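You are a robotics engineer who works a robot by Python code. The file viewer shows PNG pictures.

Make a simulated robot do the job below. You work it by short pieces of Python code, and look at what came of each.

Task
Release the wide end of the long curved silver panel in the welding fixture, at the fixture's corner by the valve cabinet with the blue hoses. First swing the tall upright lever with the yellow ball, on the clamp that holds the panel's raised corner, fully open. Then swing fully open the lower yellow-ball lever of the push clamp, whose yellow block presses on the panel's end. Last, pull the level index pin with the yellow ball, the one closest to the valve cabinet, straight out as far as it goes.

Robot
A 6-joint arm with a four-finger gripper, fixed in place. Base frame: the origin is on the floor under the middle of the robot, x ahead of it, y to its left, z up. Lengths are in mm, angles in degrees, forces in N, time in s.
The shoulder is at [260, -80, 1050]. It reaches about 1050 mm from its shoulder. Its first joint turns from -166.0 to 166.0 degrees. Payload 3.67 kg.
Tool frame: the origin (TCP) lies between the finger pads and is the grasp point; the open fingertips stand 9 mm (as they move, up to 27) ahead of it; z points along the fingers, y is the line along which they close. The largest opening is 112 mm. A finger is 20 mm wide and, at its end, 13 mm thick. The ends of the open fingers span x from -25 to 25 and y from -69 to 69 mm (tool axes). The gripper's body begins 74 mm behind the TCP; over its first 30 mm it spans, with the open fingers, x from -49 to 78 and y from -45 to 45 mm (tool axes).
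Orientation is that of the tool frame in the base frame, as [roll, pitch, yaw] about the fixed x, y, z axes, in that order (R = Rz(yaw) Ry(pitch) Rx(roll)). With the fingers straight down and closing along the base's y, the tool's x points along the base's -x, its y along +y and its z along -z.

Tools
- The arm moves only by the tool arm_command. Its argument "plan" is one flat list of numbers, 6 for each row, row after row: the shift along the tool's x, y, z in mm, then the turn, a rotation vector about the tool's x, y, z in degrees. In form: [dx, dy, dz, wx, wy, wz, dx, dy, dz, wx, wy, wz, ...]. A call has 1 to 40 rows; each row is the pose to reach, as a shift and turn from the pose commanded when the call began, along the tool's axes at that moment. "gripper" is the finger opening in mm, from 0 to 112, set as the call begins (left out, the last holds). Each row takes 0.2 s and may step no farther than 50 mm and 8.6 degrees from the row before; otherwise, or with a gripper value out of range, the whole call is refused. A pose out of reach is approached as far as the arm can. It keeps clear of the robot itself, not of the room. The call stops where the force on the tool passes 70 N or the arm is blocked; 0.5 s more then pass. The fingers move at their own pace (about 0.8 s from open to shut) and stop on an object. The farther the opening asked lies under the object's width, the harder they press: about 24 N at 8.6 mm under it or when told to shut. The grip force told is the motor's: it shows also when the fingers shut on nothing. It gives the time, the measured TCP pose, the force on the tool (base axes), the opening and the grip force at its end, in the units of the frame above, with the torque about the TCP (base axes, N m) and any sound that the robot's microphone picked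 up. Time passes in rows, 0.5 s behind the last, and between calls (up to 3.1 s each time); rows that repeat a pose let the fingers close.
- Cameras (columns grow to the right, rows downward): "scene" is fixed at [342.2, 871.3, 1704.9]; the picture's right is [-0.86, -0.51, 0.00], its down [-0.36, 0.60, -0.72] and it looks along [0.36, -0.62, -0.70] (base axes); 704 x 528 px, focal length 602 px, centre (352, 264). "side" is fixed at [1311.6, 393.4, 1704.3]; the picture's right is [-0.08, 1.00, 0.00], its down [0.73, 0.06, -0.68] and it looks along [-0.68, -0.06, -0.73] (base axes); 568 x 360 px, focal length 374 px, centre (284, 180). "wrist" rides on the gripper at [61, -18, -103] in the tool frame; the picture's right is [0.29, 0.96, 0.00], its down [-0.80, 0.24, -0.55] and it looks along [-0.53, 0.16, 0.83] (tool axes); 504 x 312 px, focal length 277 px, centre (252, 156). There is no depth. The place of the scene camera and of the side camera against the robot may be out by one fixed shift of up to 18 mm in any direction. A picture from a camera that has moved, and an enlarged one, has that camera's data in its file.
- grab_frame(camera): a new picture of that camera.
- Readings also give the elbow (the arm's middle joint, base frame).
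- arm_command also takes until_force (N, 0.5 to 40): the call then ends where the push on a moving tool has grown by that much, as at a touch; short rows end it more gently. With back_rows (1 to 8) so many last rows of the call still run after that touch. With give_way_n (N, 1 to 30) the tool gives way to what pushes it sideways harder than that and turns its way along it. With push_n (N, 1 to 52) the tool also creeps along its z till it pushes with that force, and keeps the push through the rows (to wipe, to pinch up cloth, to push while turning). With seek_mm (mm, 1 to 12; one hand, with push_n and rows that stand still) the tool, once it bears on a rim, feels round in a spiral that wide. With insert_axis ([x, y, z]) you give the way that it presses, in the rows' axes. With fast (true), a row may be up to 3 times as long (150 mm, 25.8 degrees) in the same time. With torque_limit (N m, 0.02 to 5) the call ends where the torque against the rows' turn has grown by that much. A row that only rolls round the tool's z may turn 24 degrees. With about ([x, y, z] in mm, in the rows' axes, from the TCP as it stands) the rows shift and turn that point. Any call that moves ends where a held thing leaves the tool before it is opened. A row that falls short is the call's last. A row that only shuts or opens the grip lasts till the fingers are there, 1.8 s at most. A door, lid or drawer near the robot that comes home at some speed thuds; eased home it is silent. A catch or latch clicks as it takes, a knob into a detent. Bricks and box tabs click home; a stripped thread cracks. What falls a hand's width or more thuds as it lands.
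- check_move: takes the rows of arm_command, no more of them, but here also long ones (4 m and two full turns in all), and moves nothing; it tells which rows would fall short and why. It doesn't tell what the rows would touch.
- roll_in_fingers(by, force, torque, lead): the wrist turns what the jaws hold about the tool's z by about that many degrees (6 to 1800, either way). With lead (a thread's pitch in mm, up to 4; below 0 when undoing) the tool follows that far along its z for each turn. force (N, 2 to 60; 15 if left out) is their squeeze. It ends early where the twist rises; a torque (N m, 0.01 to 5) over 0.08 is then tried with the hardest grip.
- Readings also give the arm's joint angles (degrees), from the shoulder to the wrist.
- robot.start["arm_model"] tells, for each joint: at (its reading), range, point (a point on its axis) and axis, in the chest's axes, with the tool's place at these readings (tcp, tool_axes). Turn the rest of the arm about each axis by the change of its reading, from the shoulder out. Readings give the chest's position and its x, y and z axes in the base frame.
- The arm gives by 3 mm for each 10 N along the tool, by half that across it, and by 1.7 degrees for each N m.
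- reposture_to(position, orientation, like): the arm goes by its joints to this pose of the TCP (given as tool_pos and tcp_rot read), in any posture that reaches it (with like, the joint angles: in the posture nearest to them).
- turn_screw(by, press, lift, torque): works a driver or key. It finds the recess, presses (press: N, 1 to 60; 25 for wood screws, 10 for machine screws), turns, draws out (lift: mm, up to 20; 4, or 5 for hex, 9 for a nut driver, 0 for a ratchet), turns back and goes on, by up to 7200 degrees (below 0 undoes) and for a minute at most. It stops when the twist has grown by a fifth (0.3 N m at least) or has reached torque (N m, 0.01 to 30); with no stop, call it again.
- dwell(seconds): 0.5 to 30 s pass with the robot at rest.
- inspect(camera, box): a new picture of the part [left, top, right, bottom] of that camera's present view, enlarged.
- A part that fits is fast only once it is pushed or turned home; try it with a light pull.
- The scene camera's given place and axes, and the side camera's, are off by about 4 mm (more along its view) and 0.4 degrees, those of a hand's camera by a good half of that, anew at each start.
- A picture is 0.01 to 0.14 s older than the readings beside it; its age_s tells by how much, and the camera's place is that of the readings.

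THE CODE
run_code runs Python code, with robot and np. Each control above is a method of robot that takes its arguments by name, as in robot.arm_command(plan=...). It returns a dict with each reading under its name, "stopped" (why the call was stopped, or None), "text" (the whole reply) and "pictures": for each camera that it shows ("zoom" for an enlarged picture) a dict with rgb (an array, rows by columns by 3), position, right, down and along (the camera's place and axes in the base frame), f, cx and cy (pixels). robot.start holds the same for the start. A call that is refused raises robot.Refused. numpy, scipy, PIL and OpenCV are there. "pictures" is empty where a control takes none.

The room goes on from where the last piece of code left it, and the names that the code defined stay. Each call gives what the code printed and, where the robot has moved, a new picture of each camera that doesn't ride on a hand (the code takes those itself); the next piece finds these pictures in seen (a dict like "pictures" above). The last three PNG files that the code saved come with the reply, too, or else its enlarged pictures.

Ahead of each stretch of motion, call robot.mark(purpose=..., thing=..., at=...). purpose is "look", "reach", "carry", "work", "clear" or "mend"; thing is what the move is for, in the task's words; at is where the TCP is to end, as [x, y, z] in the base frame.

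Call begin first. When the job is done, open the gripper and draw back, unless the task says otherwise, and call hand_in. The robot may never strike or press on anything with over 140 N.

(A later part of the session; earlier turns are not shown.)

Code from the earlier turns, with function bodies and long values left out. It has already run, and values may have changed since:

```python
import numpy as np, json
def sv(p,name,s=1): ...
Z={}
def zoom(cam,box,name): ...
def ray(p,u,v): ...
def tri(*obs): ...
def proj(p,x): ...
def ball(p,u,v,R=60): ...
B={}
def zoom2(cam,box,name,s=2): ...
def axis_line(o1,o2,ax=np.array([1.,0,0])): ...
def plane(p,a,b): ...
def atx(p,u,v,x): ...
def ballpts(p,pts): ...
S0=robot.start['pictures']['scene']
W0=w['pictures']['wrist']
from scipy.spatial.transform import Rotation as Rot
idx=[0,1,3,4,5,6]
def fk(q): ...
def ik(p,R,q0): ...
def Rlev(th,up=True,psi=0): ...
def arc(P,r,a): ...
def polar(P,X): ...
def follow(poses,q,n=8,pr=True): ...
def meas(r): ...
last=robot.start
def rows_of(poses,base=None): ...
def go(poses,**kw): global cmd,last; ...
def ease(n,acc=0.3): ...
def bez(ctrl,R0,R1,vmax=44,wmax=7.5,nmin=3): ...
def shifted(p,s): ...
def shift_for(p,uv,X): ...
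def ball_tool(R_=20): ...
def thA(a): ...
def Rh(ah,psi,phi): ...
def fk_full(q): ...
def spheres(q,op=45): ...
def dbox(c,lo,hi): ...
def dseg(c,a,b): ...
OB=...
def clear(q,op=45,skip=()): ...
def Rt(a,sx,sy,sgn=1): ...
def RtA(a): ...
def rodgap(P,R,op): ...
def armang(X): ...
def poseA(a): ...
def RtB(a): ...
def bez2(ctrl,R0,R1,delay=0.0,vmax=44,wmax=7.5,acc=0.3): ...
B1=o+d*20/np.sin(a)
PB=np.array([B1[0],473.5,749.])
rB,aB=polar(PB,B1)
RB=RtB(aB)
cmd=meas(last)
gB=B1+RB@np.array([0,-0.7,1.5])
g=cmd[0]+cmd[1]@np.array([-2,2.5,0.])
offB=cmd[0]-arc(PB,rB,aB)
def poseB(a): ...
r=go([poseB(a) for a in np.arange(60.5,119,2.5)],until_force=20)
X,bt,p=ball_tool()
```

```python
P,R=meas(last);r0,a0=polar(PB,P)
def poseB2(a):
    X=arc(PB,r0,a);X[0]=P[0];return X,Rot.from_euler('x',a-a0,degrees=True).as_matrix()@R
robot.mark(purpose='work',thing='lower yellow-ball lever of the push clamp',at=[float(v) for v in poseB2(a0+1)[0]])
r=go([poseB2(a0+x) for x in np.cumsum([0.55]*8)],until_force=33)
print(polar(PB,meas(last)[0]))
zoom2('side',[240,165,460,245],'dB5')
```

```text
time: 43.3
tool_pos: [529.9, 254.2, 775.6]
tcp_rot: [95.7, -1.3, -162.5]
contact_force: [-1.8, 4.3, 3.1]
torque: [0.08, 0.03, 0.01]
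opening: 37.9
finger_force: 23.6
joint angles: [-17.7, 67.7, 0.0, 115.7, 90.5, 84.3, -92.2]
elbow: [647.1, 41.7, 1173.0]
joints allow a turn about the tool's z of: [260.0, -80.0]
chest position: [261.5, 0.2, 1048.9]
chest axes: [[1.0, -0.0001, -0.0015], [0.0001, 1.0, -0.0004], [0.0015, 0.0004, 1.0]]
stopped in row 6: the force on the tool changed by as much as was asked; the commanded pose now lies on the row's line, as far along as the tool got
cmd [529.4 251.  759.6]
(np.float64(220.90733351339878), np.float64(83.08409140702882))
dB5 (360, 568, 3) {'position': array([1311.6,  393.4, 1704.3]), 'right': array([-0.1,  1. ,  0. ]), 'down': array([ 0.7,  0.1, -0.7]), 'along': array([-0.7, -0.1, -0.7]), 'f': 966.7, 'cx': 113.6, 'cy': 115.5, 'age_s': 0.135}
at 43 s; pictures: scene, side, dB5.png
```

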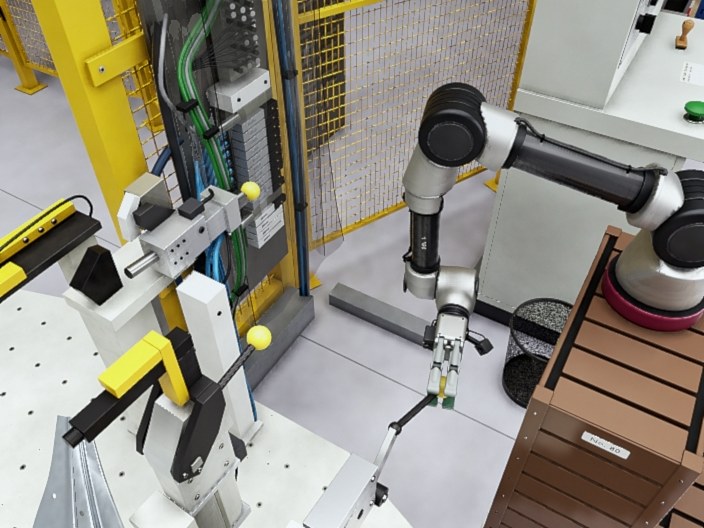

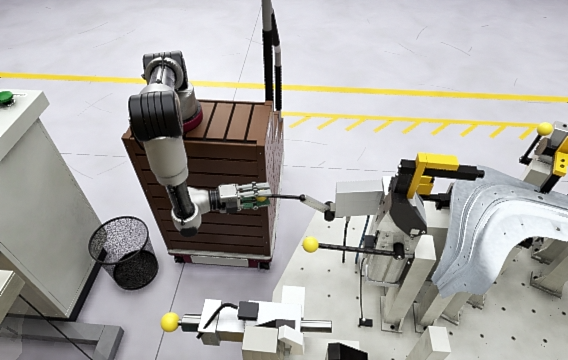

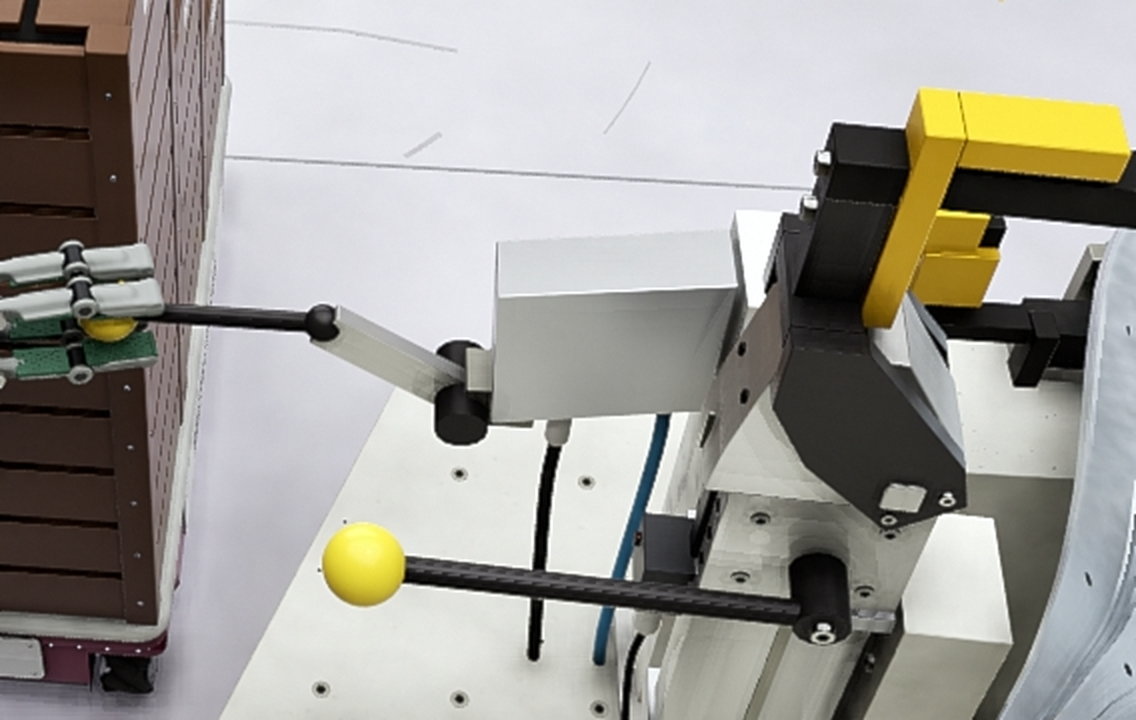

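```python
for nm,sp in [('clip1',(420/2,265/2)),('clip2',(372/2,210/2)),('clip3',(483/2,580/2))]:
    print(nm,tri((S0,*sp),(Z['wC'],202/2,272/2)),tri((S0,*sp),(W0,468/2,366/2)))
print('rod',tri((Z['sC'],530,247),(Z['wC'],505/2,195/2)))
p=zoom2('scene',[190,150,310,240],'sC2')
p=zoom2('side',[150,290,250,353],'dC2')
```

```text
clip1 (array([1113.9,   80.8,  966.1]), [69.1, 69.1]) (array([990. , 101.9, 973.6]), [148.8, 148.8])
clip2 (array([1130.8,   87.5,  997.9]), [104.7, 104.7]) (array([ 982.3,  116.5, 1027.4]), [180.6, 180.6])
clip3 (array([1114.8,  137.9,  754.9]), [102.3, 102.3]) (array([1115.1,  113.6,  589.5]), [2.2, 2.2])
rod (array([1031.7,  164. ,  888.1]), [6.6, 6.6])
sC2 (528, 704, 3) {'position': array([ 342.2,  871.3, 1704.9]), 'right': array([-0.9, -0.5,  0. ]), 'down': array([-0.4,  0.6, -0.7]), 'along': array([ 0.4, -0.6, -0.7]), 'f': 3533.2, 'cx': 950.4, 'cy': 668.8, 'age_s': 0.113}
dC2 (360, 568, 3) {'position': array([1311.6,  393.4, 1704.3]), 'right': array([-0.1,  1. ,  0. ]), 'down': array([ 0.7,  0.1, -0.7]), 'along': array([-0.7, -0.1, -0.7]), 'f': 2126.7, 'cx': 761.1, 'cy': -623.7, 'age_s': 0.135}
at 43 s; pictures: sC2.png, dC2.png
```

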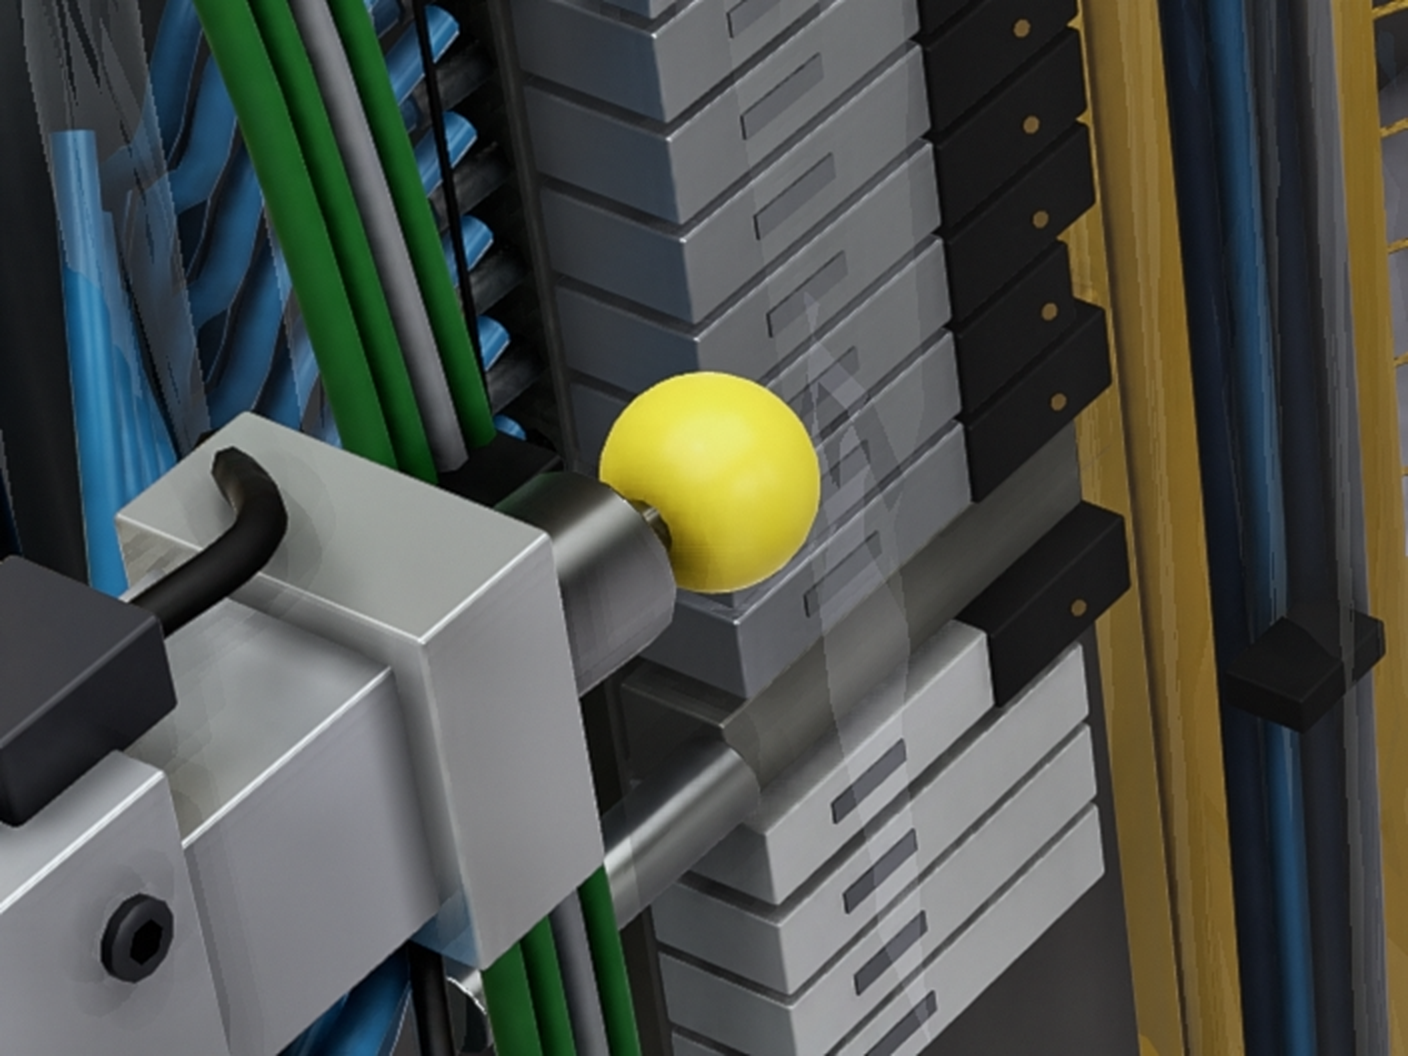

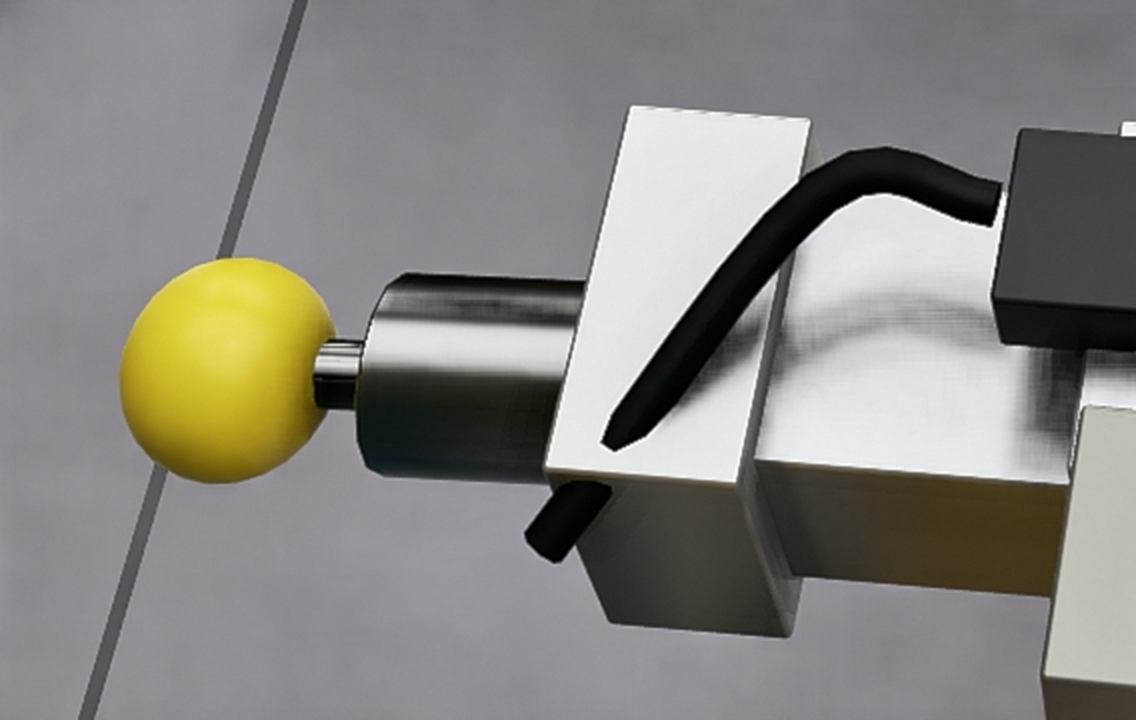

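```python
axC=np.array([0,457.9-135.9,997.6-954.8]);axC/=np.linalg.norm(axC)
C1=B['C']+np.array([5,-2,-4.])
def RC(beta,gam=0):
    b=np.radians(beta);up=np.cross([1,0,0],axC);z=np.array([np.cos(b),0,0])-np.sin(b)*up
    R=np.stack([axC,np.cross(z,axC),z],1)
    return R@Rot.from_euler('y',gam,degrees=True).as_matrix()
Bopen=meas(last)[0]
OB['levB']=lambda c:dseg(c,Bopen,[554,385,815])-20
OB['pinrod']=lambda c:dseg(c,[1035,162,885],[1035,260,885])-9
OB['cab']=lambda c:dbox(c,[1100,-400,0],[1400,160,2000])
cmd=meas(last);qn=np.array(last['joint angles'])
for beta,gam in [(0,0),(15,15),(30,0),(45,0),(60,0),(20,80),(45,20)]:
    R=RC(beta,gam);print('--',beta,gam,R[:,2].round(2)*100)
    pre=C1-80*R[:,2]
    path=bez2([cmd[0],cmd[0]-150*cmd[1][:,2],pre-130*R[:,2],pre],cmd[1],R,delay=0.06)
    q=qn;Q=[]
    for P,RR in path:
        q,e=ik(P,RR,q);Q.append(q[idx])
    Q=np.array(Q);print(len(path),'maxstep',np.abs(np.diff(Q,axis=0)).max(0),'minJ6',np.abs(Q[:,4]).min())
    for P in (pre,C1,C1-70*axC):
        q,e=ik(P,R,q);print(q[idx],round(e,1),clear(q,60))
```

```text
-- 0 0 [100.   0.   0.]
20 maxstep [ 4.1  2.1  2.8 10.4  2.9  1.9] minJ6 77.0255212548435
[-17.8  48.3 118.  198.2  77.  -86.7] 0.0 ['pin:tip 44', 'pinrod:tip 61']
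[-15.2  53.  103.8 196.5  67.7 -88.9] 0.0 ['pin:kn 30', 'pinrod:tip 11', 'cab:tip 48']
[ -8.   52.7 106.3 188.5  69.2 -85.5] 0.0 ['pin:cam 69', 'pinrod:kn 58', 'cab:tip 48']
-- 15 15 [ 93.  29. -21.]
17 maxstep [4.9 3.5 2.6 8.9 5.3 3.4] minJ6 53.59619018657243
[ -6.5  39.7 115.7 166.9  53.6 -73. ] 0.0 ['pin:tip 66', 'pinrod:tip 80']
[ -7.9  47.4 100.7 167.4  46.3 -71.8] 0.0 ['pin:tip 31', 'pinrod:tip 11', 'cab:tip 36']
[ -1.1  47.4 101.6 158.6  48.2 -67.5] 0.0 ['pinrod:tip 57', 'cab:tip 36']
-- 30 0 [ 87.   7. -50.]
20 maxstep [ 3.9  4.5  3.3 13.2  7.7  8.4] minJ6 27.233961700312697
[-14.2  32.6 113.7 198.8  27.4 -93.2] 0.0 ['pin:tip 48', 'pinrod:tip 89']
[-13.   42.7 100.8 198.3  24.7 -93.7] 0.0 ['pin:body 28', 'pinrod:tip 13', 'cab:tip 32']
[ -5.9  42.1 102.  183.3  24.4 -83.5] 0.0 ['pin:cam 70', 'pinrod:tip 60', 'cab:tip 32']
-- 45 0 [ 71.   9. -70.]
20 maxstep [ 10.8   5.3   7.5 194.3  11.6 189.1] minJ6 0.4637480727546838
[ -12.3   32.1   94.7 -203.7   -8.6  307.5] 0.0 ['pin:tip 48', 'cab:tip 83']
[ -11.9   42.7   84.6 -203.1   -7.9  306.6] 0.0 ['pin:body 22', 'pinrod:tip 21', 'cab:tip 26']
[  -5.6   41.3   93.2 -179.5   -0.1  278.8] 7.2 ['pin:cam 59', 'pinrod:tip 62', 'cab:tip 26']
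-- 60 0 [ 50.  11. -86.]
21 maxstep [ 4.1  5.4  5.  23.8  8.  29.7] minJ6 19.869518794525256
[-22.4  35.5  85.5 -10.1  28.8 122. ] 0.0 ['pin:tip 49', 'cab:tip 63']
[-21.8  45.   79.1 -10.6  25.7 122.1] 0.0 ['pin:cam 7', 'pinrod:tip 31', 'cab:tip 23']
[-16.2  43.8  82.2  -4.3  23.3 111.7] 0.0 ['pin:cam 54', 'pinrod:tip 69', 'cab:tip 23']
-- 20 80 [16. 98.  7.]
18 maxstep [4.3 1.9 7.4 3.  2.2 7.4] minJ6 84.16485359435653
[  8.3  71.1  50.3  94.1  91.2 -10.5] 0.0 ['pinrod:tip 73', 'cab:wrist 16']
[ 2.3 71.5 48.4 97.1 85.9 -9.5] 0.0 ['pin:tip 33', 'pinrod:tip 9', 'cab:wrist 4']
[ 7.5 73.3 46.  94.5 90.3 -8.3] 0.0 ['pinrod:tip 62', 'cab:wrist 6']
-- 45 20 [ 66.  43. -61.]
17 maxstep [ 4.7  5.1  6.   7.3  8.6 13.1] minJ6 18.547846276155536
[-9.9 33.3 91.6 74.3 18.5 29.5] 0.0 ['pin:tip 72', 'cab:tip 76']
[-12.4  43.6  80.7  72.   16.7  33.4] 0.0 ['pin:tip 31', 'pinrod:tip 26', 'cab:tip 23']
[-5.4 43.5 82.5 77.  21.8 23.8] 0.0 ['pinrod:tip 64', 'cab:tip 23']
at 43 s; pictures: none, as the robot has not moved
```

```python
for beta in (15,25,35,50,65):
  for gam in (25,35,45):
    R=RC(beta,gam)
    pre=C1-80*R[:,2]
    path=bez2([cmd[0],cmd[0]-150*cmd[1][:,2],pre-130*R[:,2],pre],cmd[1],R,delay=0.06)
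    q=qn;Q=[]
    for P,RR in path:
        q,e=ik(P,RR,q);Q.append(q[idx])
    q,e=ik(C1,R,q);Q.append(q[idx]);c=clear(q,60);qq=q[idx]
    q,e=ik(C1-70*axC,R,q);Q.append(q[idx])
    Q=np.array(Q);print(beta,gam,len(path),'maxJ5',Q[:,3].max().round(),'minJ6',np.abs(Q[:,4]).min().round(),qq,c)
```

```text
15 25 16 maxJ5 150.0 minJ6 48.0 [ -4.7  48.9  96.3 149.8  48.4 -59.7] ['pin:tip 29', 'pinrod:tip 13', 'cab:tip 34']
15 35 16 maxJ5 135.0 minJ6 53.0 [ -2.3  51.2  90.8 134.7  52.6 -48.8] ['pin:tip 29', 'pinrod:tip 15', 'cab:tip 33']
15 45 17 maxJ5 122.0 minJ6 58.0 [ -0.4  54.3  84.1 122.3  58.5 -39.7] ['pin:tip 29', 'pinrod:tip 13', 'cab:tip 33']
25 25 16 maxJ5 137.0 minJ6 36.0 [ -5.   46.2  92.4 137.5  35.8 -43.6] ['pin:tip 30', 'pinrod:tip 17', 'cab:tip 30']
25 35 17 maxJ5 123.0 minJ6 43.0 [ -2.9  48.8  87.6 123.   43.4 -31.9] ['pin:tip 29', 'pinrod:tip 15', 'cab:tip 29']
25 45 17 maxJ5 113.0 minJ6 52.0 [ -1.   52.3  81.8 112.9  52.3 -24. ] ['pin:tip 29', 'pinrod:tip 13', 'cab:tip 28']
35 25 17 maxJ5 114.0 minJ6 26.0 [ -6.8  44.8  86.  113.2  25.6 -14.5] ['pin:tip 30', 'pinrod:tip 20', 'cab:tip 26']
35 35 17 maxJ5 106.0 minJ6 37.0 [ -4.2  47.5  82.9 106.   37.1  -9.1] ['pin:tip 29', 'pinrod:tip 17', 'cab:tip 25']
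35 45 17 maxJ5 101.0 minJ6 48.0 [ -1.9  51.2  78.2 101.1  48.5  -5.8] ['pin:tip 29', 'pinrod:tip 15', 'cab:tip 24']
50 25 17 maxJ5 93.0 minJ6 25.0 [-10.9  45.   77.5  65.9  25.4  40.7] ['pin:tip 30', 'pinrod:tip 27', 'cab:tip 22']
50 35 18 maxJ5 89.0 minJ6 37.0 [-6.6 47.7 74.9 76.7 37.  28.8] ['pin:tip 30', 'pinrod:tip 24', 'cab:tip 21']
50 45 18 maxJ5 89.0 minJ6 49.0 [-3.4 51.5 71.2 82.1 48.7 23.2] ['pin:tip 30', 'pinrod:tip 22', 'cab:tip 21']
65 25 18 maxJ5 89.0 minJ6 40.0 [-11.7  48.3  67.7  43.   40.   69.8] ['pin:tip 31', 'pinrod:tip 36', 'cab:tip 21']
65 35 18 maxJ5 89.0 minJ6 47.0 [-7.8 50.7 65.2 56.6 47.3 57.2] ['pin:tip 31', 'pinrod:tip 33', 'cab:tip 20']
65 45 18 maxJ5 89.0 minJ6 56.0 [-4.5 54.1 62.1 66.7 55.8 48.7] ['pin:tip 31', 'pinrod:tip 32', 'cab:kn 19']
at 43 s; pictures: none, as the robot has not moved
```

```python
RCg=RC(25,30);preC=C1-80*RCg[:,2]
path=bez2([cmd[0],cmd[0]-150*cmd[1][:,2],preC-130*RCg[:,2],preC],cmd[1],RCg,delay=0.08)
q=qn
for P,R in path:
    q,e=ik(P,R,q);print(P,q[idx],round(e,1),clear(q,64))
print(robot.check_move(plan=rows_of(path))['text'])
```

```text
[532.  248.2 776.4] [-16.8  67.7 115.4  89.5  84.3 -91.8] 0.0 ['ped:cam 89', 'levB:tip 0']
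[539.3 231.6 779.8] [-14.4  67.1 115.4  87.   84.2 -91.2] 0.0 ['levB:tip 8']
[553.8 208.1 787.9] [-10.6  65.9 115.7  84.5  84.2 -89.8] 0.0 ['levB:tip 17']
[575.8 182.3 801.5] [ -5.7  63.9 117.3  84.9  84.2 -87.8] 0.0 ['levB:tip 39']
[603.2 157.8 819.1] [ -1.1  61.1 118.5  86.   84.2 -84.4] 0.0 ['levB:tip 71']
[633.2 136.6 838.4] [  2.7  57.9 119.3  87.9  83.9 -80.1] 0.0 []
[664.7 118.6 858.5] [  5.6  54.5 119.6  90.6  83.1 -75.1] 0.0 []
[697.4 103.1 878.8] [  7.6  51.  119.5  93.9  81.7 -69.8] 0.0 []
[731.3  90.2 899. ] [  8.9  47.6 119.1  97.7  79.5 -64.3] 0.0 []
[766.2  79.7 918.7] [  9.4  44.4 118.1 101.8  76.3 -58.7] 0.0 []
[802.4  71.8 937.4] [  9.2  41.5 116.7 106.1  72.1 -53.3] 0.0 []
[839.8  67.1 954.6] [  8.3  39.3 114.6 110.5  66.8 -48.3] 0.0 []
[878.   66.4 968.8] [  6.7  37.8 111.7 115.1  60.6 -44. ] 0.0 []
[913.3  70.7 977.3] [  4.6  37.5 108.6 119.6  54.3 -41.1] 0.0 []
[940.8  78.9 978.9] [  2.5  38.1 105.7 123.9  49.1 -40. ] 0.0 []
[957.1  87.1 976.3] [  0.9  38.9 104.  127.5  45.9 -40.3] 0.0 ['pin:tip 86']
[962.3  90.4 974.6] [  0.3  39.3 103.5 128.9  44.8 -40.6] 0.0 ['pin:tip 82']
every row is in reach
at 43 s; pictures: scene, side
```

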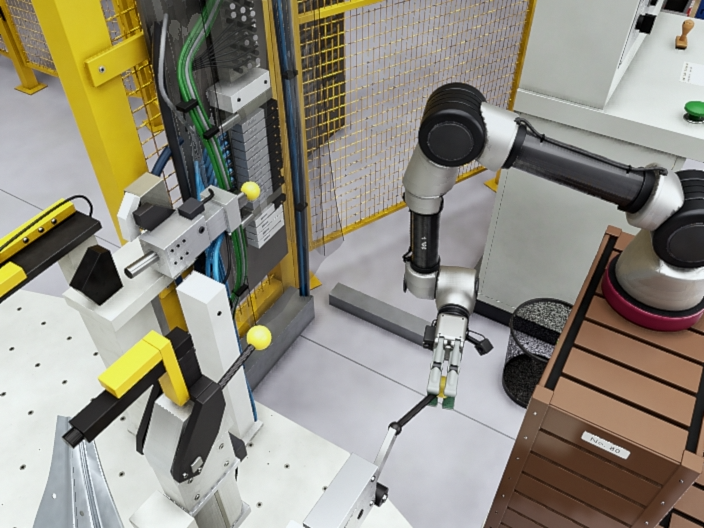

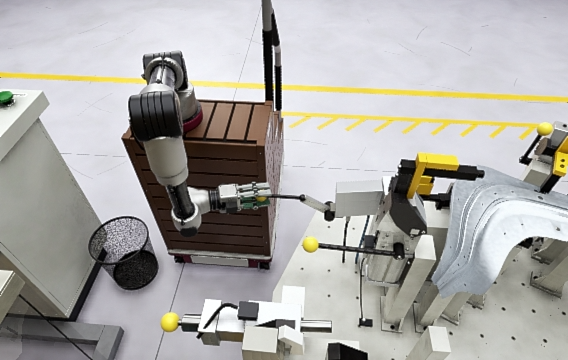

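```python
robot.mark(purpose='clear',thing='lower yellow-ball lever of the push clamp',at=[float(v) for v in cmd[0]])
r=go([cmd],gripper=68)
robot.mark(purpose='reach',thing='level index pin with the yellow ball',at=[float(v) for v in preC])
r=go(path)
Wc=robot.grab_frame(camera='wrist')['pictures']['wrist'];sv(Wc,'w6.png',2)
uv=proj(Wc,C1);print(uv)
p=zoom2('wrist',[int(uv[0])-75,0,int(uv[0])+75,int(uv[1])+45],'wC1')
uv=proj(p,C1);uv,a=ball(p,uv[0],uv[1],80);o,d=ray(p,*uv);print(o+d*19/np.sin(a),C1)
uvC=uv
```

```text
time: 44.9
tool_pos: [529.9, 253.8, 775.1]
tcp_rot: [95.7, -1.4, -162.5]
contact_force: [-0.6, 0.5, 0.3]
mean force: [-0.02, 0.5, 1.59]
torque: [0.01, -0.03, 0.01]
opening: 68.3
finger_force: 0.1
joint angles: [-17.6, 67.8, 0.0, 115.7, 90.5, 84.4, -92.2]
elbow: [647.2, 43.4, 1168.5]
joints allow a turn about the tool's z of: [260.0, -80.0]
chest position: [261.7, -0.0, 1048.8]
chest axes: [[1.0, 0.0, -0.0016], [0.0, 1.0, -0.0002], [0.0016, 0.0002, 1.0]]
cmd [529.9 254.2 775.6]
time: 48.9
tool_pos: [960.4, 83.5, 972.9]
tcp_rot: [108.3, -19.4, 119.0]
contact_force: [0.3, 0.0, -0.3]
torque: [-0.03, 0.0, -0.01]
opening: 68.3
finger_force: 0.0
joint angles: [0.9, 39.1, 0.0, 104.0, 128.1, 45.5, -40.2]
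elbow: [560.3, -86.1, 1353.7]
joints allow a turn about the tool's z of: [210.0, -130.0]
chest position: [261.8, -0.5, 1048.8]
chest axes: [[1.0, 0.0001, -0.0017], [-0.0001, 1.0, 0.0003], [0.0017, -0.0003, 1.0]]
cmd [962.3  90.4 974.6]
[257.3  75.1]
wC1 (312, 504, 3) {'position': array([ 842.6,   78.1, 1007.3]), 'right': array([0.3, 0.1, 1. ]), 'down': array([ 0. , -1. ,  0.1]), 'along': array([ 1. , -0. , -0.3]), 'f': 719.6, 'cx': 239.0, 'cy': 405.6, 'age_s': 0.136}
[1021.7  134.1  951.7] [1025.1  133.9  950.8]
at 49 s; pictures: scene, side, w6.png, wC1.png
```

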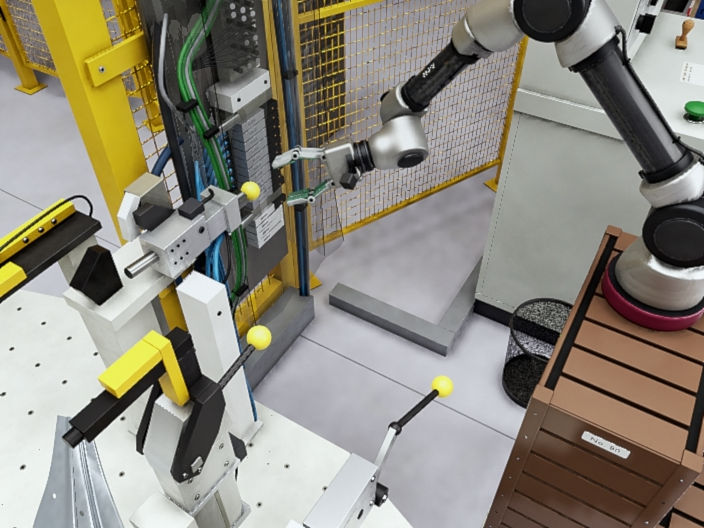

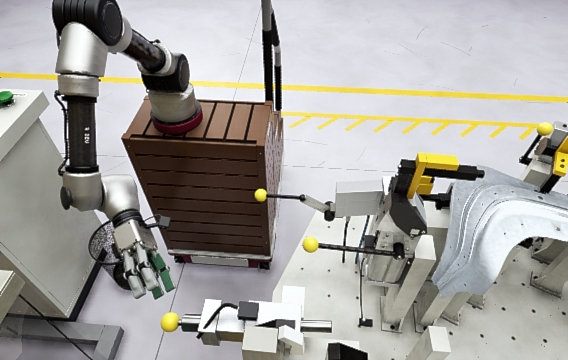

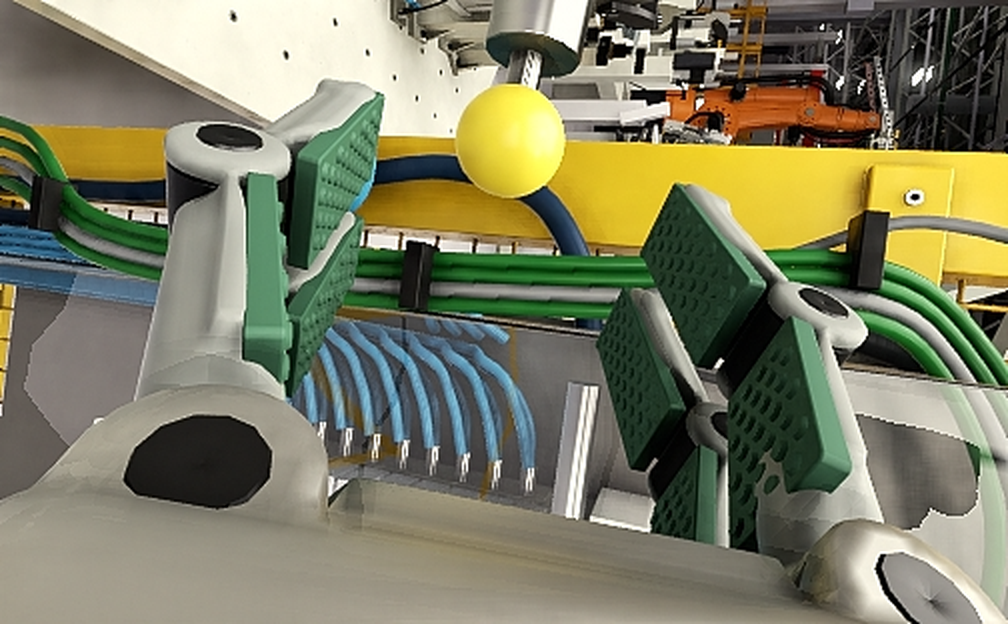

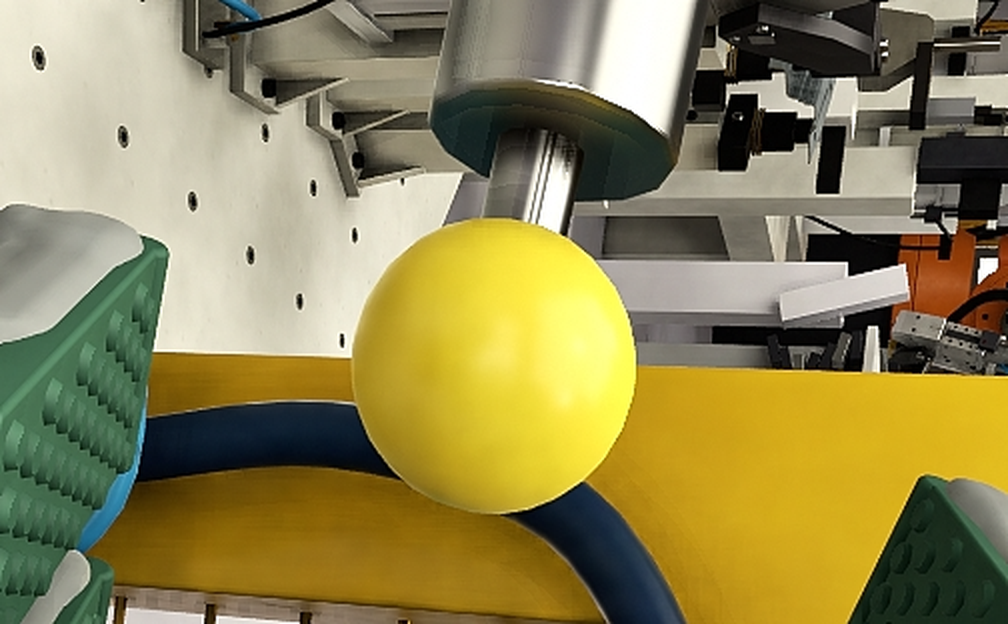

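```python
for nm,a_,b_ in [('cylL',(432,100),(452,0)),('cylR',(680,150),(710,0)),('neckL',(482,215),(497,143)),('neckR',(568,236),(584,155))]:
    _,n=plane(Z['wC1'],np.array(a_)/2,np.array(b_)/2);dd=np.cross(n,[1,0,0]);dd*=np.sign(dd[1]);print(nm,np.degrees(np.arctan2(dd[2],dd[1])))
C2=o+d*19.15/np.sin(a);print(C2)
cmd=meas(last)
gC=C2+RCg@np.array([-0.5,-0.7,-3.])
robot.mark(purpose='reach',thing='level index pin with the yellow ball',at=[float(v) for v in gC])
r=go(bez([cmd[0],gC-35*RCg[:,2],gC],cmd[1],RCg,vmax=26))
X,bt,p=ball_tool(19.15);print(X,bt);sv(p,'w5.png',2)
```

```text
cylL 4.7675058759810796
cylR 4.523667346346289
neckL 5.189323212575465
neckR 4.466682401249178
[1023.1  134.5  951.2]
time: 50.1
tool_pos: [1022.3, 134.6, 947.9]
tcp_rot: [108.4, -18.9, 118.4]
contact_force: [0.6, 0.4, -0.2]
torque: [-0.04, -0.01, 0.0]
opening: 68.3
finger_force: 0.1
joint angles: [-4.2, 46.9, 0.0, 91.4, 130.9, 39.6, -38.5]
elbow: [593.6, -54.3, 1309.4]
joints allow a turn about the tool's z of: [210.0, -130.0]
chest position: [261.9, -0.4, 1048.8]
chest axes: [[1.0, -0.0001, -0.0018], [0.0001, 1.0, 0.0001], [0.0018, -0.0001, 1.0]]
cmd [1020.7  132.6  951.3]
[1003.6  139.   953.9] [ 14.   -3.1 -14.1]
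at 50 s; pictures: scene, side, w5.png
```

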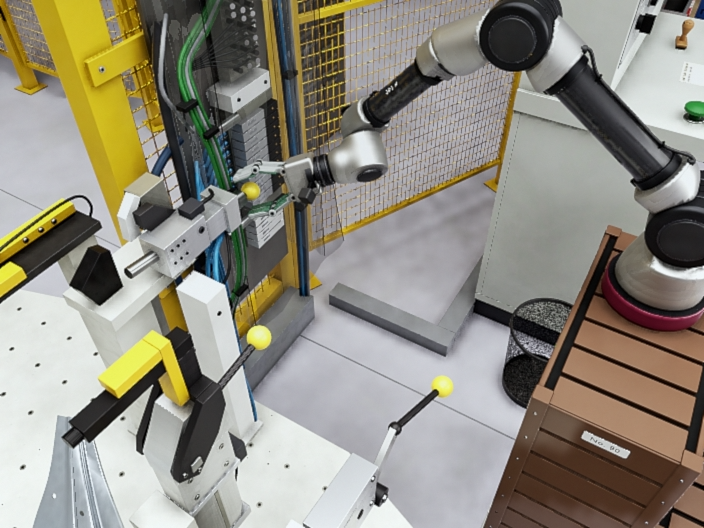

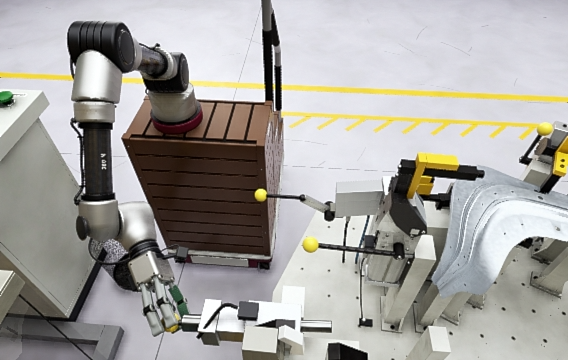

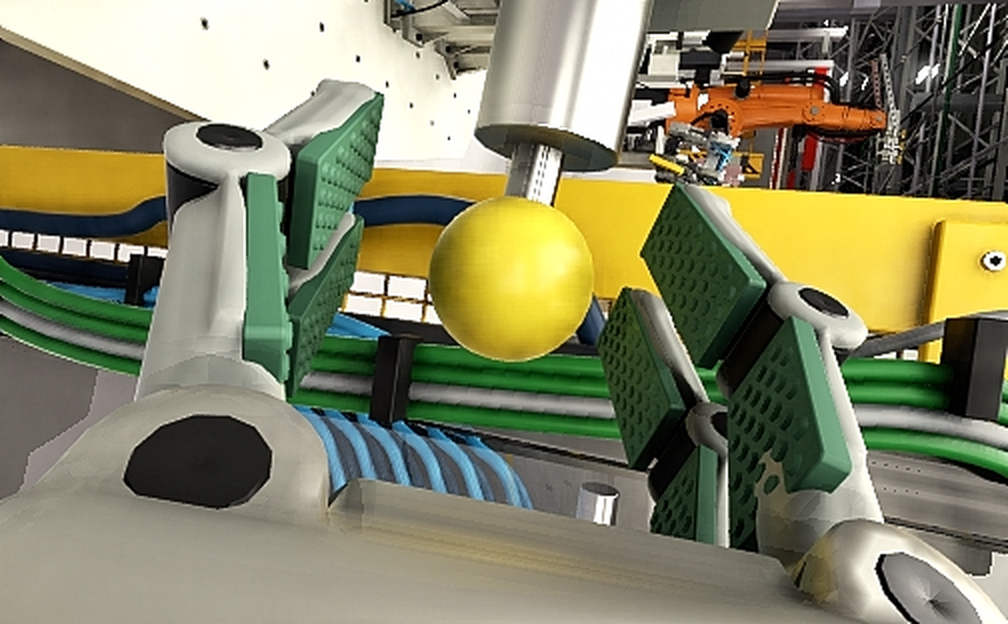

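```python
n,a=ballpts(p,np.array([(429,278),(594,278),(511,196),(511,360),(453,220),(570,336),(453,336),(570,220)])/2)
P,R=meas(last);X=p['position']+n*19.15/np.sin(a);print(X,R.T@(X-P))
for nm,a_,b_ in [('cylL',(476,127),(500,0)),('cylR',(617,155),(652,0))]:
    _,n=plane(p,np.array(a_)/2,np.array(b_)/2);dd=np.cross(n,[1,0,0]);dd*=np.sign(dd[1]);print(nm,np.degrees(np.arctan2(dd[2],dd[1])))
```

```text
[1031.1  137.7  947.2] [-1.6  2.8  8.8]
cylL 3.7886913074180306
cylR 5.408062355488925
at 50 s; pictures: none, as the robot has not moved
```

```python
n,a=ballpts(p,np.array([(429,278),(594,278),(511,196),(511,360),(453,220),(570,336),(453,336),(570,220)])/2)
uv=proj(p,p['position']+100*n)
X,e=tri((p,*uv),(Z['wC1'],*uvC));print(X,e,R.T@(X-P),2*np.sin(a)*np.linalg.norm(X-p['position']))
n1,a1=ballpts(Z['wC1'],np.array([(352,366),(636,370),(494,219),(497,514),(394,262),(595,473),(394,470),(594,264)])/2)
print(2*np.sin(a1)*np.linalg.norm(X-Z['wC1']['position']))
X2,e=tri((p,*uv),(Z['wC1'],*proj(Z['wC1'],Z['wC1']['position']+100*n1)));print(X2,e,R.T@(X2-P))
# by equal size
for D in (36,37,38,39): print(D,p['position']+n*D/2/np.sin(a),Z['wC1']['position']+n1*D/2/np.sin(a1))
```

```text
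[1033.8  137.9  947.2] [0.7, 0.7] [-2.7  3.8 11.1] 39.08835763021339
39.130741490727694
[1028.5  137.5  947.9] [0.1, 0.1] [-0.4  2.3  6.5]
36 [1023.5  137.3  949.4] [1018.   134.1  951.2]
37 [1026.8  137.4  948.5] [1022.8  135.7  949.6]
38 [1030.1  137.6  947.5] [1027.7  137.3  948.1]
39 [1033.4  137.8  946.6] [1032.6  138.8  946.5]
at 50 s; pictures: none, as the robot has not moved
```

```python
g=cmd[0]+cmd[1]@np.array([0,0,5.])
robot.mark(purpose='reach',thing='level index pin with the yellow ball',at=[float(v) for v in g])
r=go([(g,cmd[1])],gripper=0)
p=robot.grab_frame(camera='wrist')['pictures']['wrist'];sv(p,'w5.png',2)
print(go.__name__, cmd[0]-meas(last)[0])
```

```text
time: 51.3
tool_pos: [1025.0, 138.0, 948.5]
tcp_rot: [108.3, -18.8, 118.4]
contact_force: [1.9, -2.6, 1.9]
torque: [0.04, 0.14, 0.03]
opening: 36.9
finger_force: 23.7
joint angles: [-4.4, 47.3, 0.0, 90.4, 130.8, 39.1, -38.1]
elbow: [598.3, -56.0, 1309.7]
joints allow a turn about the tool's z of: [210.0, -130.0]
chest position: [261.9, -0.5, 1048.8]
chest axes: [[1.0, 0.0, -0.0018], [0.0, 1.0, 0.0003], [0.0018, -0.0003, 1.0]]
cmd [1024.6  135.3  949.8]
go [-0.4 -2.7  1.3]
at 51 s; pictures: scene, side, w5.png
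```

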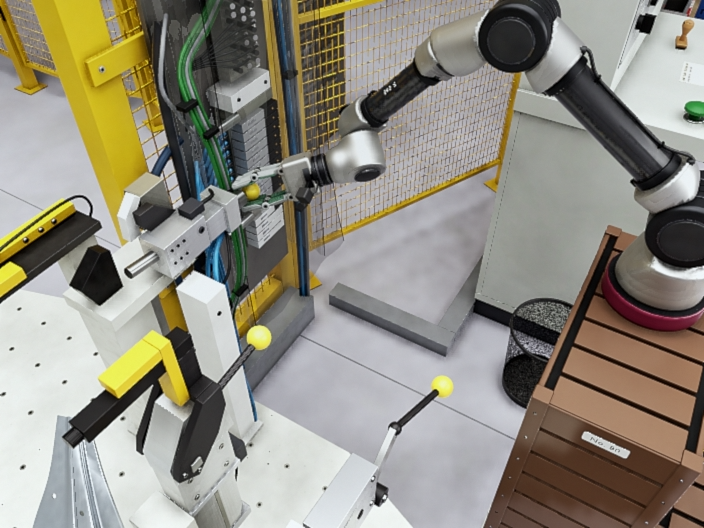

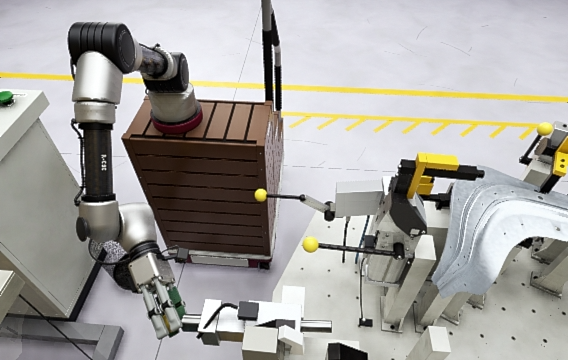

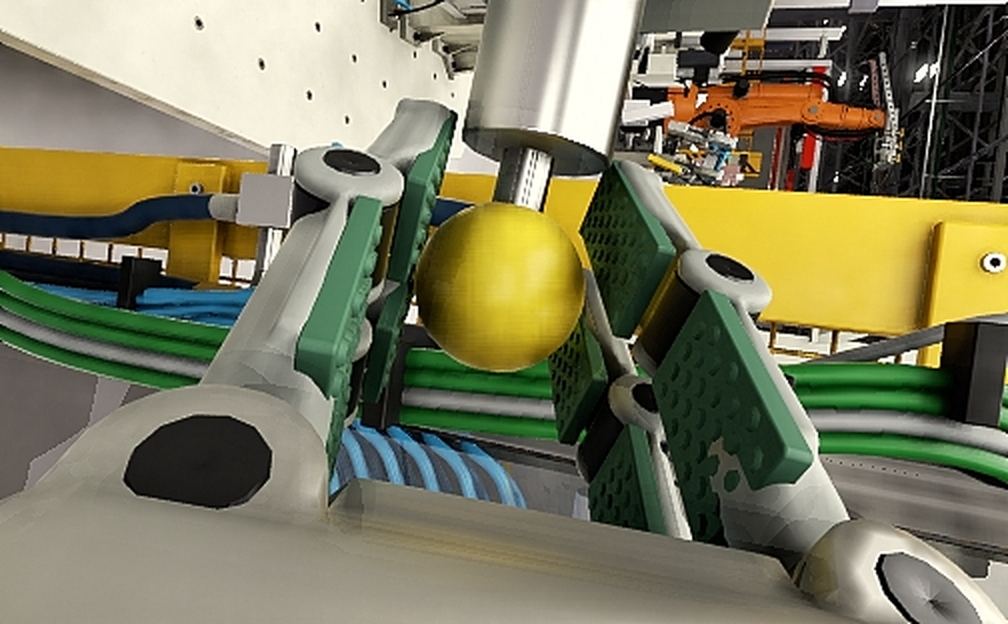

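```python
u=np.array([0,-np.cos(np.radians(5)),-np.sin(np.radians(5))])
Pc0=meas(last)[0]
robot.mark(purpose='work',thing='level index pin with the yellow ball',at=[float(v) for v in cmd[0]+60*u])
r=go([(cmd[0]+u*s_,cmd[1]) for s_ in np.arange(4,121,4.)],until_force=26,give_way_n=6)
print(meas(last)[0]-Pc0)
p=robot.grab_frame(camera='wrist')['pictures']['wrist'];sv(p,'w5.png',2)
zoom2('side',[110,275,350,360],'dC3')
```

```text
time: 54.3
tool_pos: [1026.1, 104.8, 948.4]
tcp_rot: [108.7, -17.9, 119.3]
contact_force: [-0.6, 4.7, 0.5]
torque: [0.07, -0.37, -0.06]
opening: 35.9
finger_force: 23.7
joint angles: [-1.5, 47.0, 0.0, 90.1, 125.3, 40.4, -35.7]
elbow: [593.2, -71.7, 1309.7]
joints allow a turn about the tool's z of: [200.0, -130.0]
chest position: [261.1, -0.0, 1049.0]
chest axes: [[1.0, -0.0007, -0.0018], [0.0007, 1.0, -0.0001], [0.0018, 0.0001, 1.0]]
heard: click
stopped in row 13: the force on the tool changed by as much as was asked; the commanded pose now lies on the row's line, as far along as the tool got
cmd [1024.6   15.7  939.4]
[  1.1 -33.2  -0.1]
dC3 (360, 568, 3) {'position': array([1311.6,  393.4, 1704.3]), 'right': array([-0.1,  1. ,  0. ]), 'down': array([ 0.7,  0.1, -0.7]), 'along': array([-0.7, -0.1, -0.7]), 'f': 886.1, 'cx': 411.8, 'cy': -66.0, 'age_s': 0.137}
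at 54 s; pictures: scene, side, w5.png, dC3.png
```

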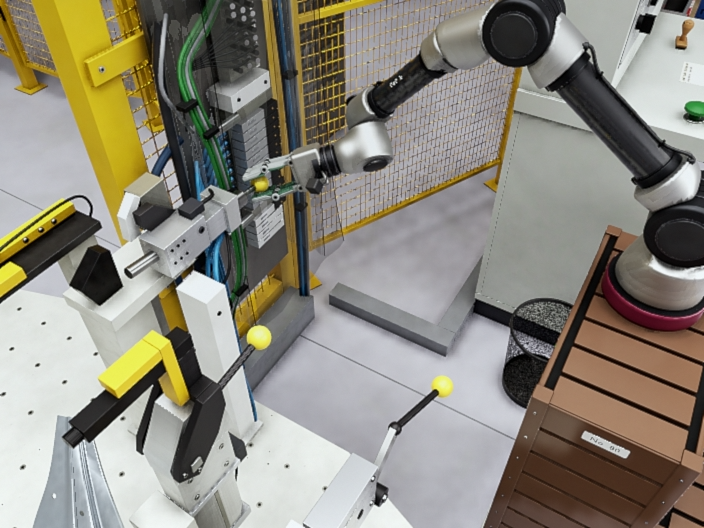

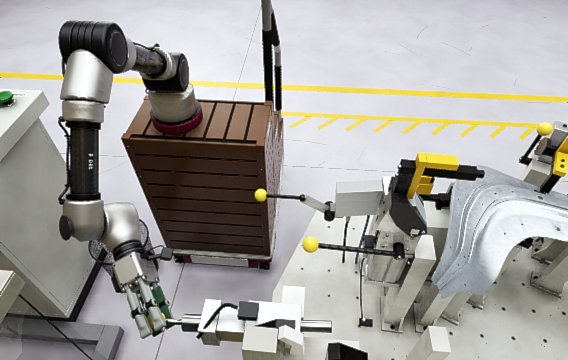

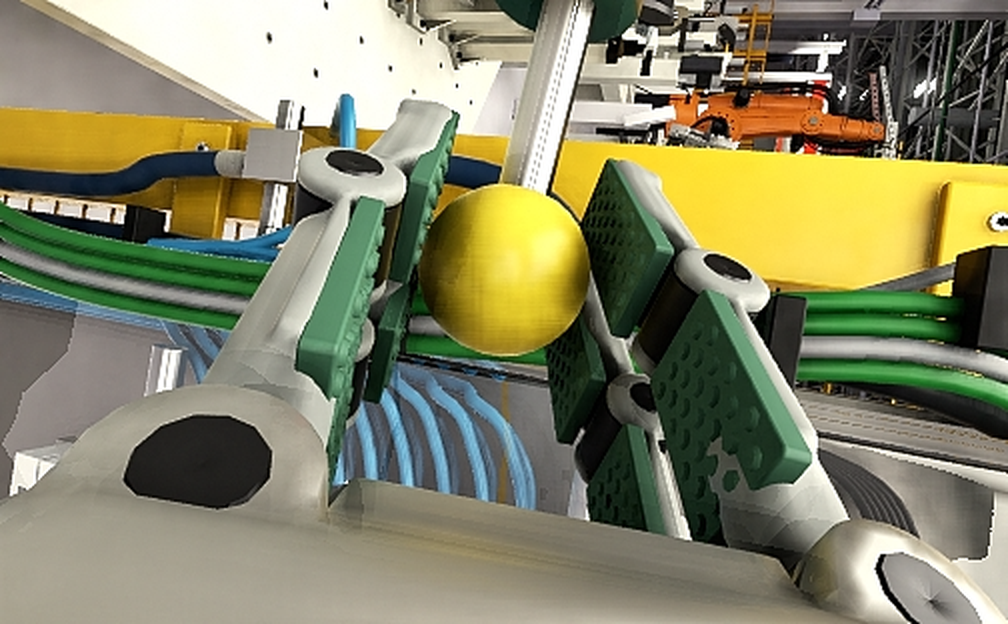

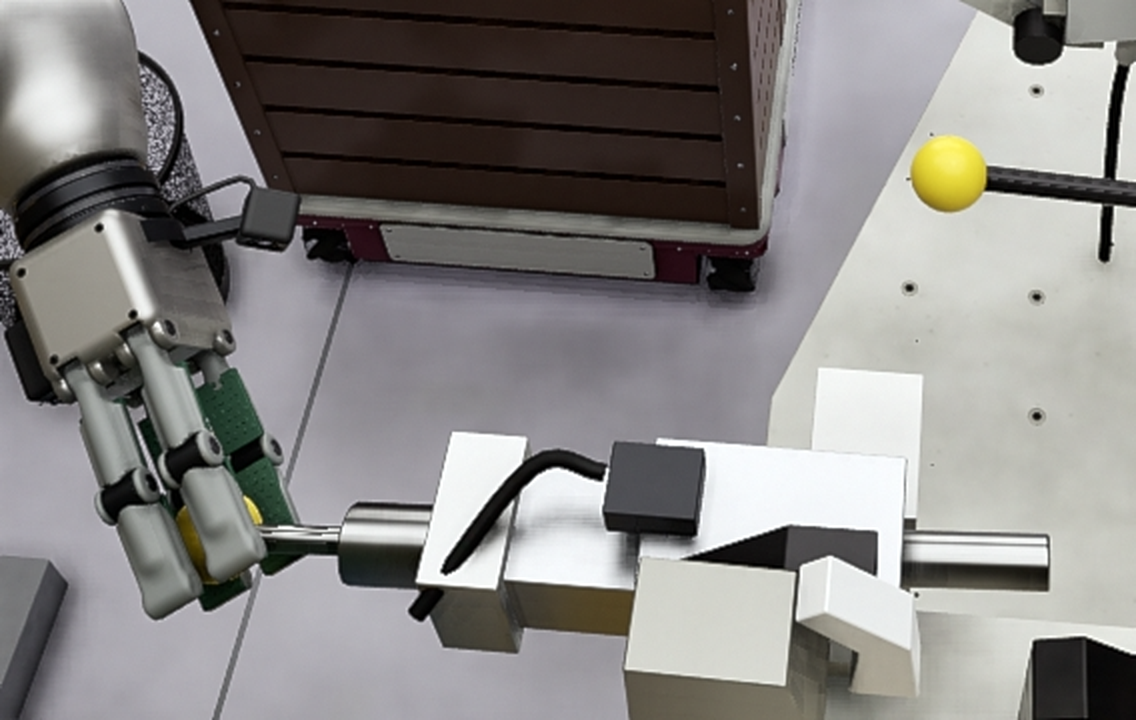

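```python
cmd=meas(last)
robot.mark(purpose='clear',thing='level index pin with the yellow ball',at=[float(v) for v in cmd[0]])
r=go([cmd],gripper=70)
end=cmd[0]-170*cmd[1][:,2]+np.array([-20,0,60.])
path=bez2([cmd[0],cmd[0]-120*cmd[1][:,2],end],cmd[1],cmd[1],vmax=38)
q=np.array(last['joint angles'])
for P,R in path:
    q,e=ik(P,R,q);print(P,q[idx],round(e,1),clear(q,70))
robot.mark(purpose='clear',thing='level index pin with the yellow ball',at=[float(v) for v in end])
r=go(path)
p1=zoom2('side',[120,295,220,350],'dC4');p2=zoom2('scene',[215,155,305,225],'sC4')
zoom2('side',[240,140,500,280],'dAll')
```

```text
time: 55.7
tool_pos: [1025.0, 104.5, 948.7]
tcp_rot: [108.8, -17.8, 119.1]
contact_force: [0.4, -0.6, 0.3]
mean force: [0.52, -0.59, -0.02]
torque: [-0.04, -0.02, 0.01]
opening: 70.4
finger_force: 0.0
joint angles: [-1.5, 46.9, 0.0, 90.2, 125.2, 40.1, -35.5]
elbow: [597.9, -72.9, 1309.1]
joints allow a turn about the tool's z of: [200.0, -130.0]
chest position: [261.2, 0.2, 1049.0]
chest axes: [[1.0, 0.0, -0.0018], [0.0, 1.0, 0.0002], [0.0018, -0.0002, 1.0]]
cmd [1026.1  104.8  948.4]
[1017.6   98.9  951.8] [ -0.8  46.3  91.6 125.   41.1 -35.9] 0.0 ['pin:tip 65', 'pinrod:tip 36', 'cab:tip 34']
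[995.9  83.9 961.7] [  0.7  43.3  96.2 124.8  42.9 -37.2] 0.0 ['pin:tip 80', 'pinrod:tip 64', 'cab:tip 56']
[970.2  66.8 975.6] [  2.5  39.7 101.3 124.   44.7 -37.9] 0.0 ['cab:tip 82']
[945.2  50.8 991.9] [  4.3  35.8 105.8 122.5  46.  -37.8] 0.0 []
[ 921.1   36.3 1010.8] [  6.   31.7 109.8 120.5  46.8 -36.9] 0.0 []
[ 898.2   23.6 1032.3] [  7.6  27.4 113.1 118.   47.2 -35. ] 0.0 []
[ 880.4   14.5 1052.1] [  8.7  23.6 115.3 115.6  47.1 -32.7] 0.0 []
[ 873.9   11.4 1060.3] [  9.1  22.1 116.  114.5  47.  -31.5] 0.0 []
time: 58.3
tool_pos: [875.0, 11.7, 1060.4]
tcp_rot: [108.8, -17.8, 119.1]
contact_force: [0.0, 0.5, -0.6]
torque: [-0.01, -0.03, -0.01]
opening: 70.4
finger_force: 0.0
joint angles: [8.8, 21.6, 0.0, 116.1, 114.6, 46.5, -31.4]
elbow: [450.6, -108.3, 1428.8]
joints allow a turn about the tool's z of: [200.0, -140.0]
chest position: [260.9, -0.1, 1049.0]
chest axes: [[1.0, 0.0, -0.0016], [0.0001, 1.0, 0.0004], [0.0016, -0.0004, 1.0]]
cmd [ 873.9   11.4 1060.3]
dC4 (360, 568, 3) {'position': array([1311.6,  393.4, 1704.3]), 'right': array([-0.1,  1. ,  0. ]), 'down': array([ 0.7,  0.1, -0.7]), 'along': array([-0.7, -0.1, -0.7]), 'f': 2126.7, 'cx': 931.5, 'cy': -629.4, 'age_s': 0.123}
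sC4 (528, 704, 3) {'position': array([ 342.2,  871.3, 1704.9]), 'right': array([-0.9, -0.5,  0. ]), 'down': array([-0.4,  0.6, -0.7]), 'along': array([ 0.4, -0.6, -0.7]), 'f': 4542.7, 'cx': 1045.9, 'cy': 822.2, 'age_s': 0.135}
dAll (360, 568, 3) {'position': array([1311.6,  393.4, 1704.3]), 'right': array([-0.1,  1. ,  0. ]), 'down': array([ 0.7,  0.1, -0.7]), 'along': array([-0.7, -0.1, -0.7]), 'f': 818.0, 'cx': 96.1, 'cy': 114.5, 'age_s': 0.123}
at 58 s; pictures: scene, side, dC4.png, sC4.png, dAll.png
```

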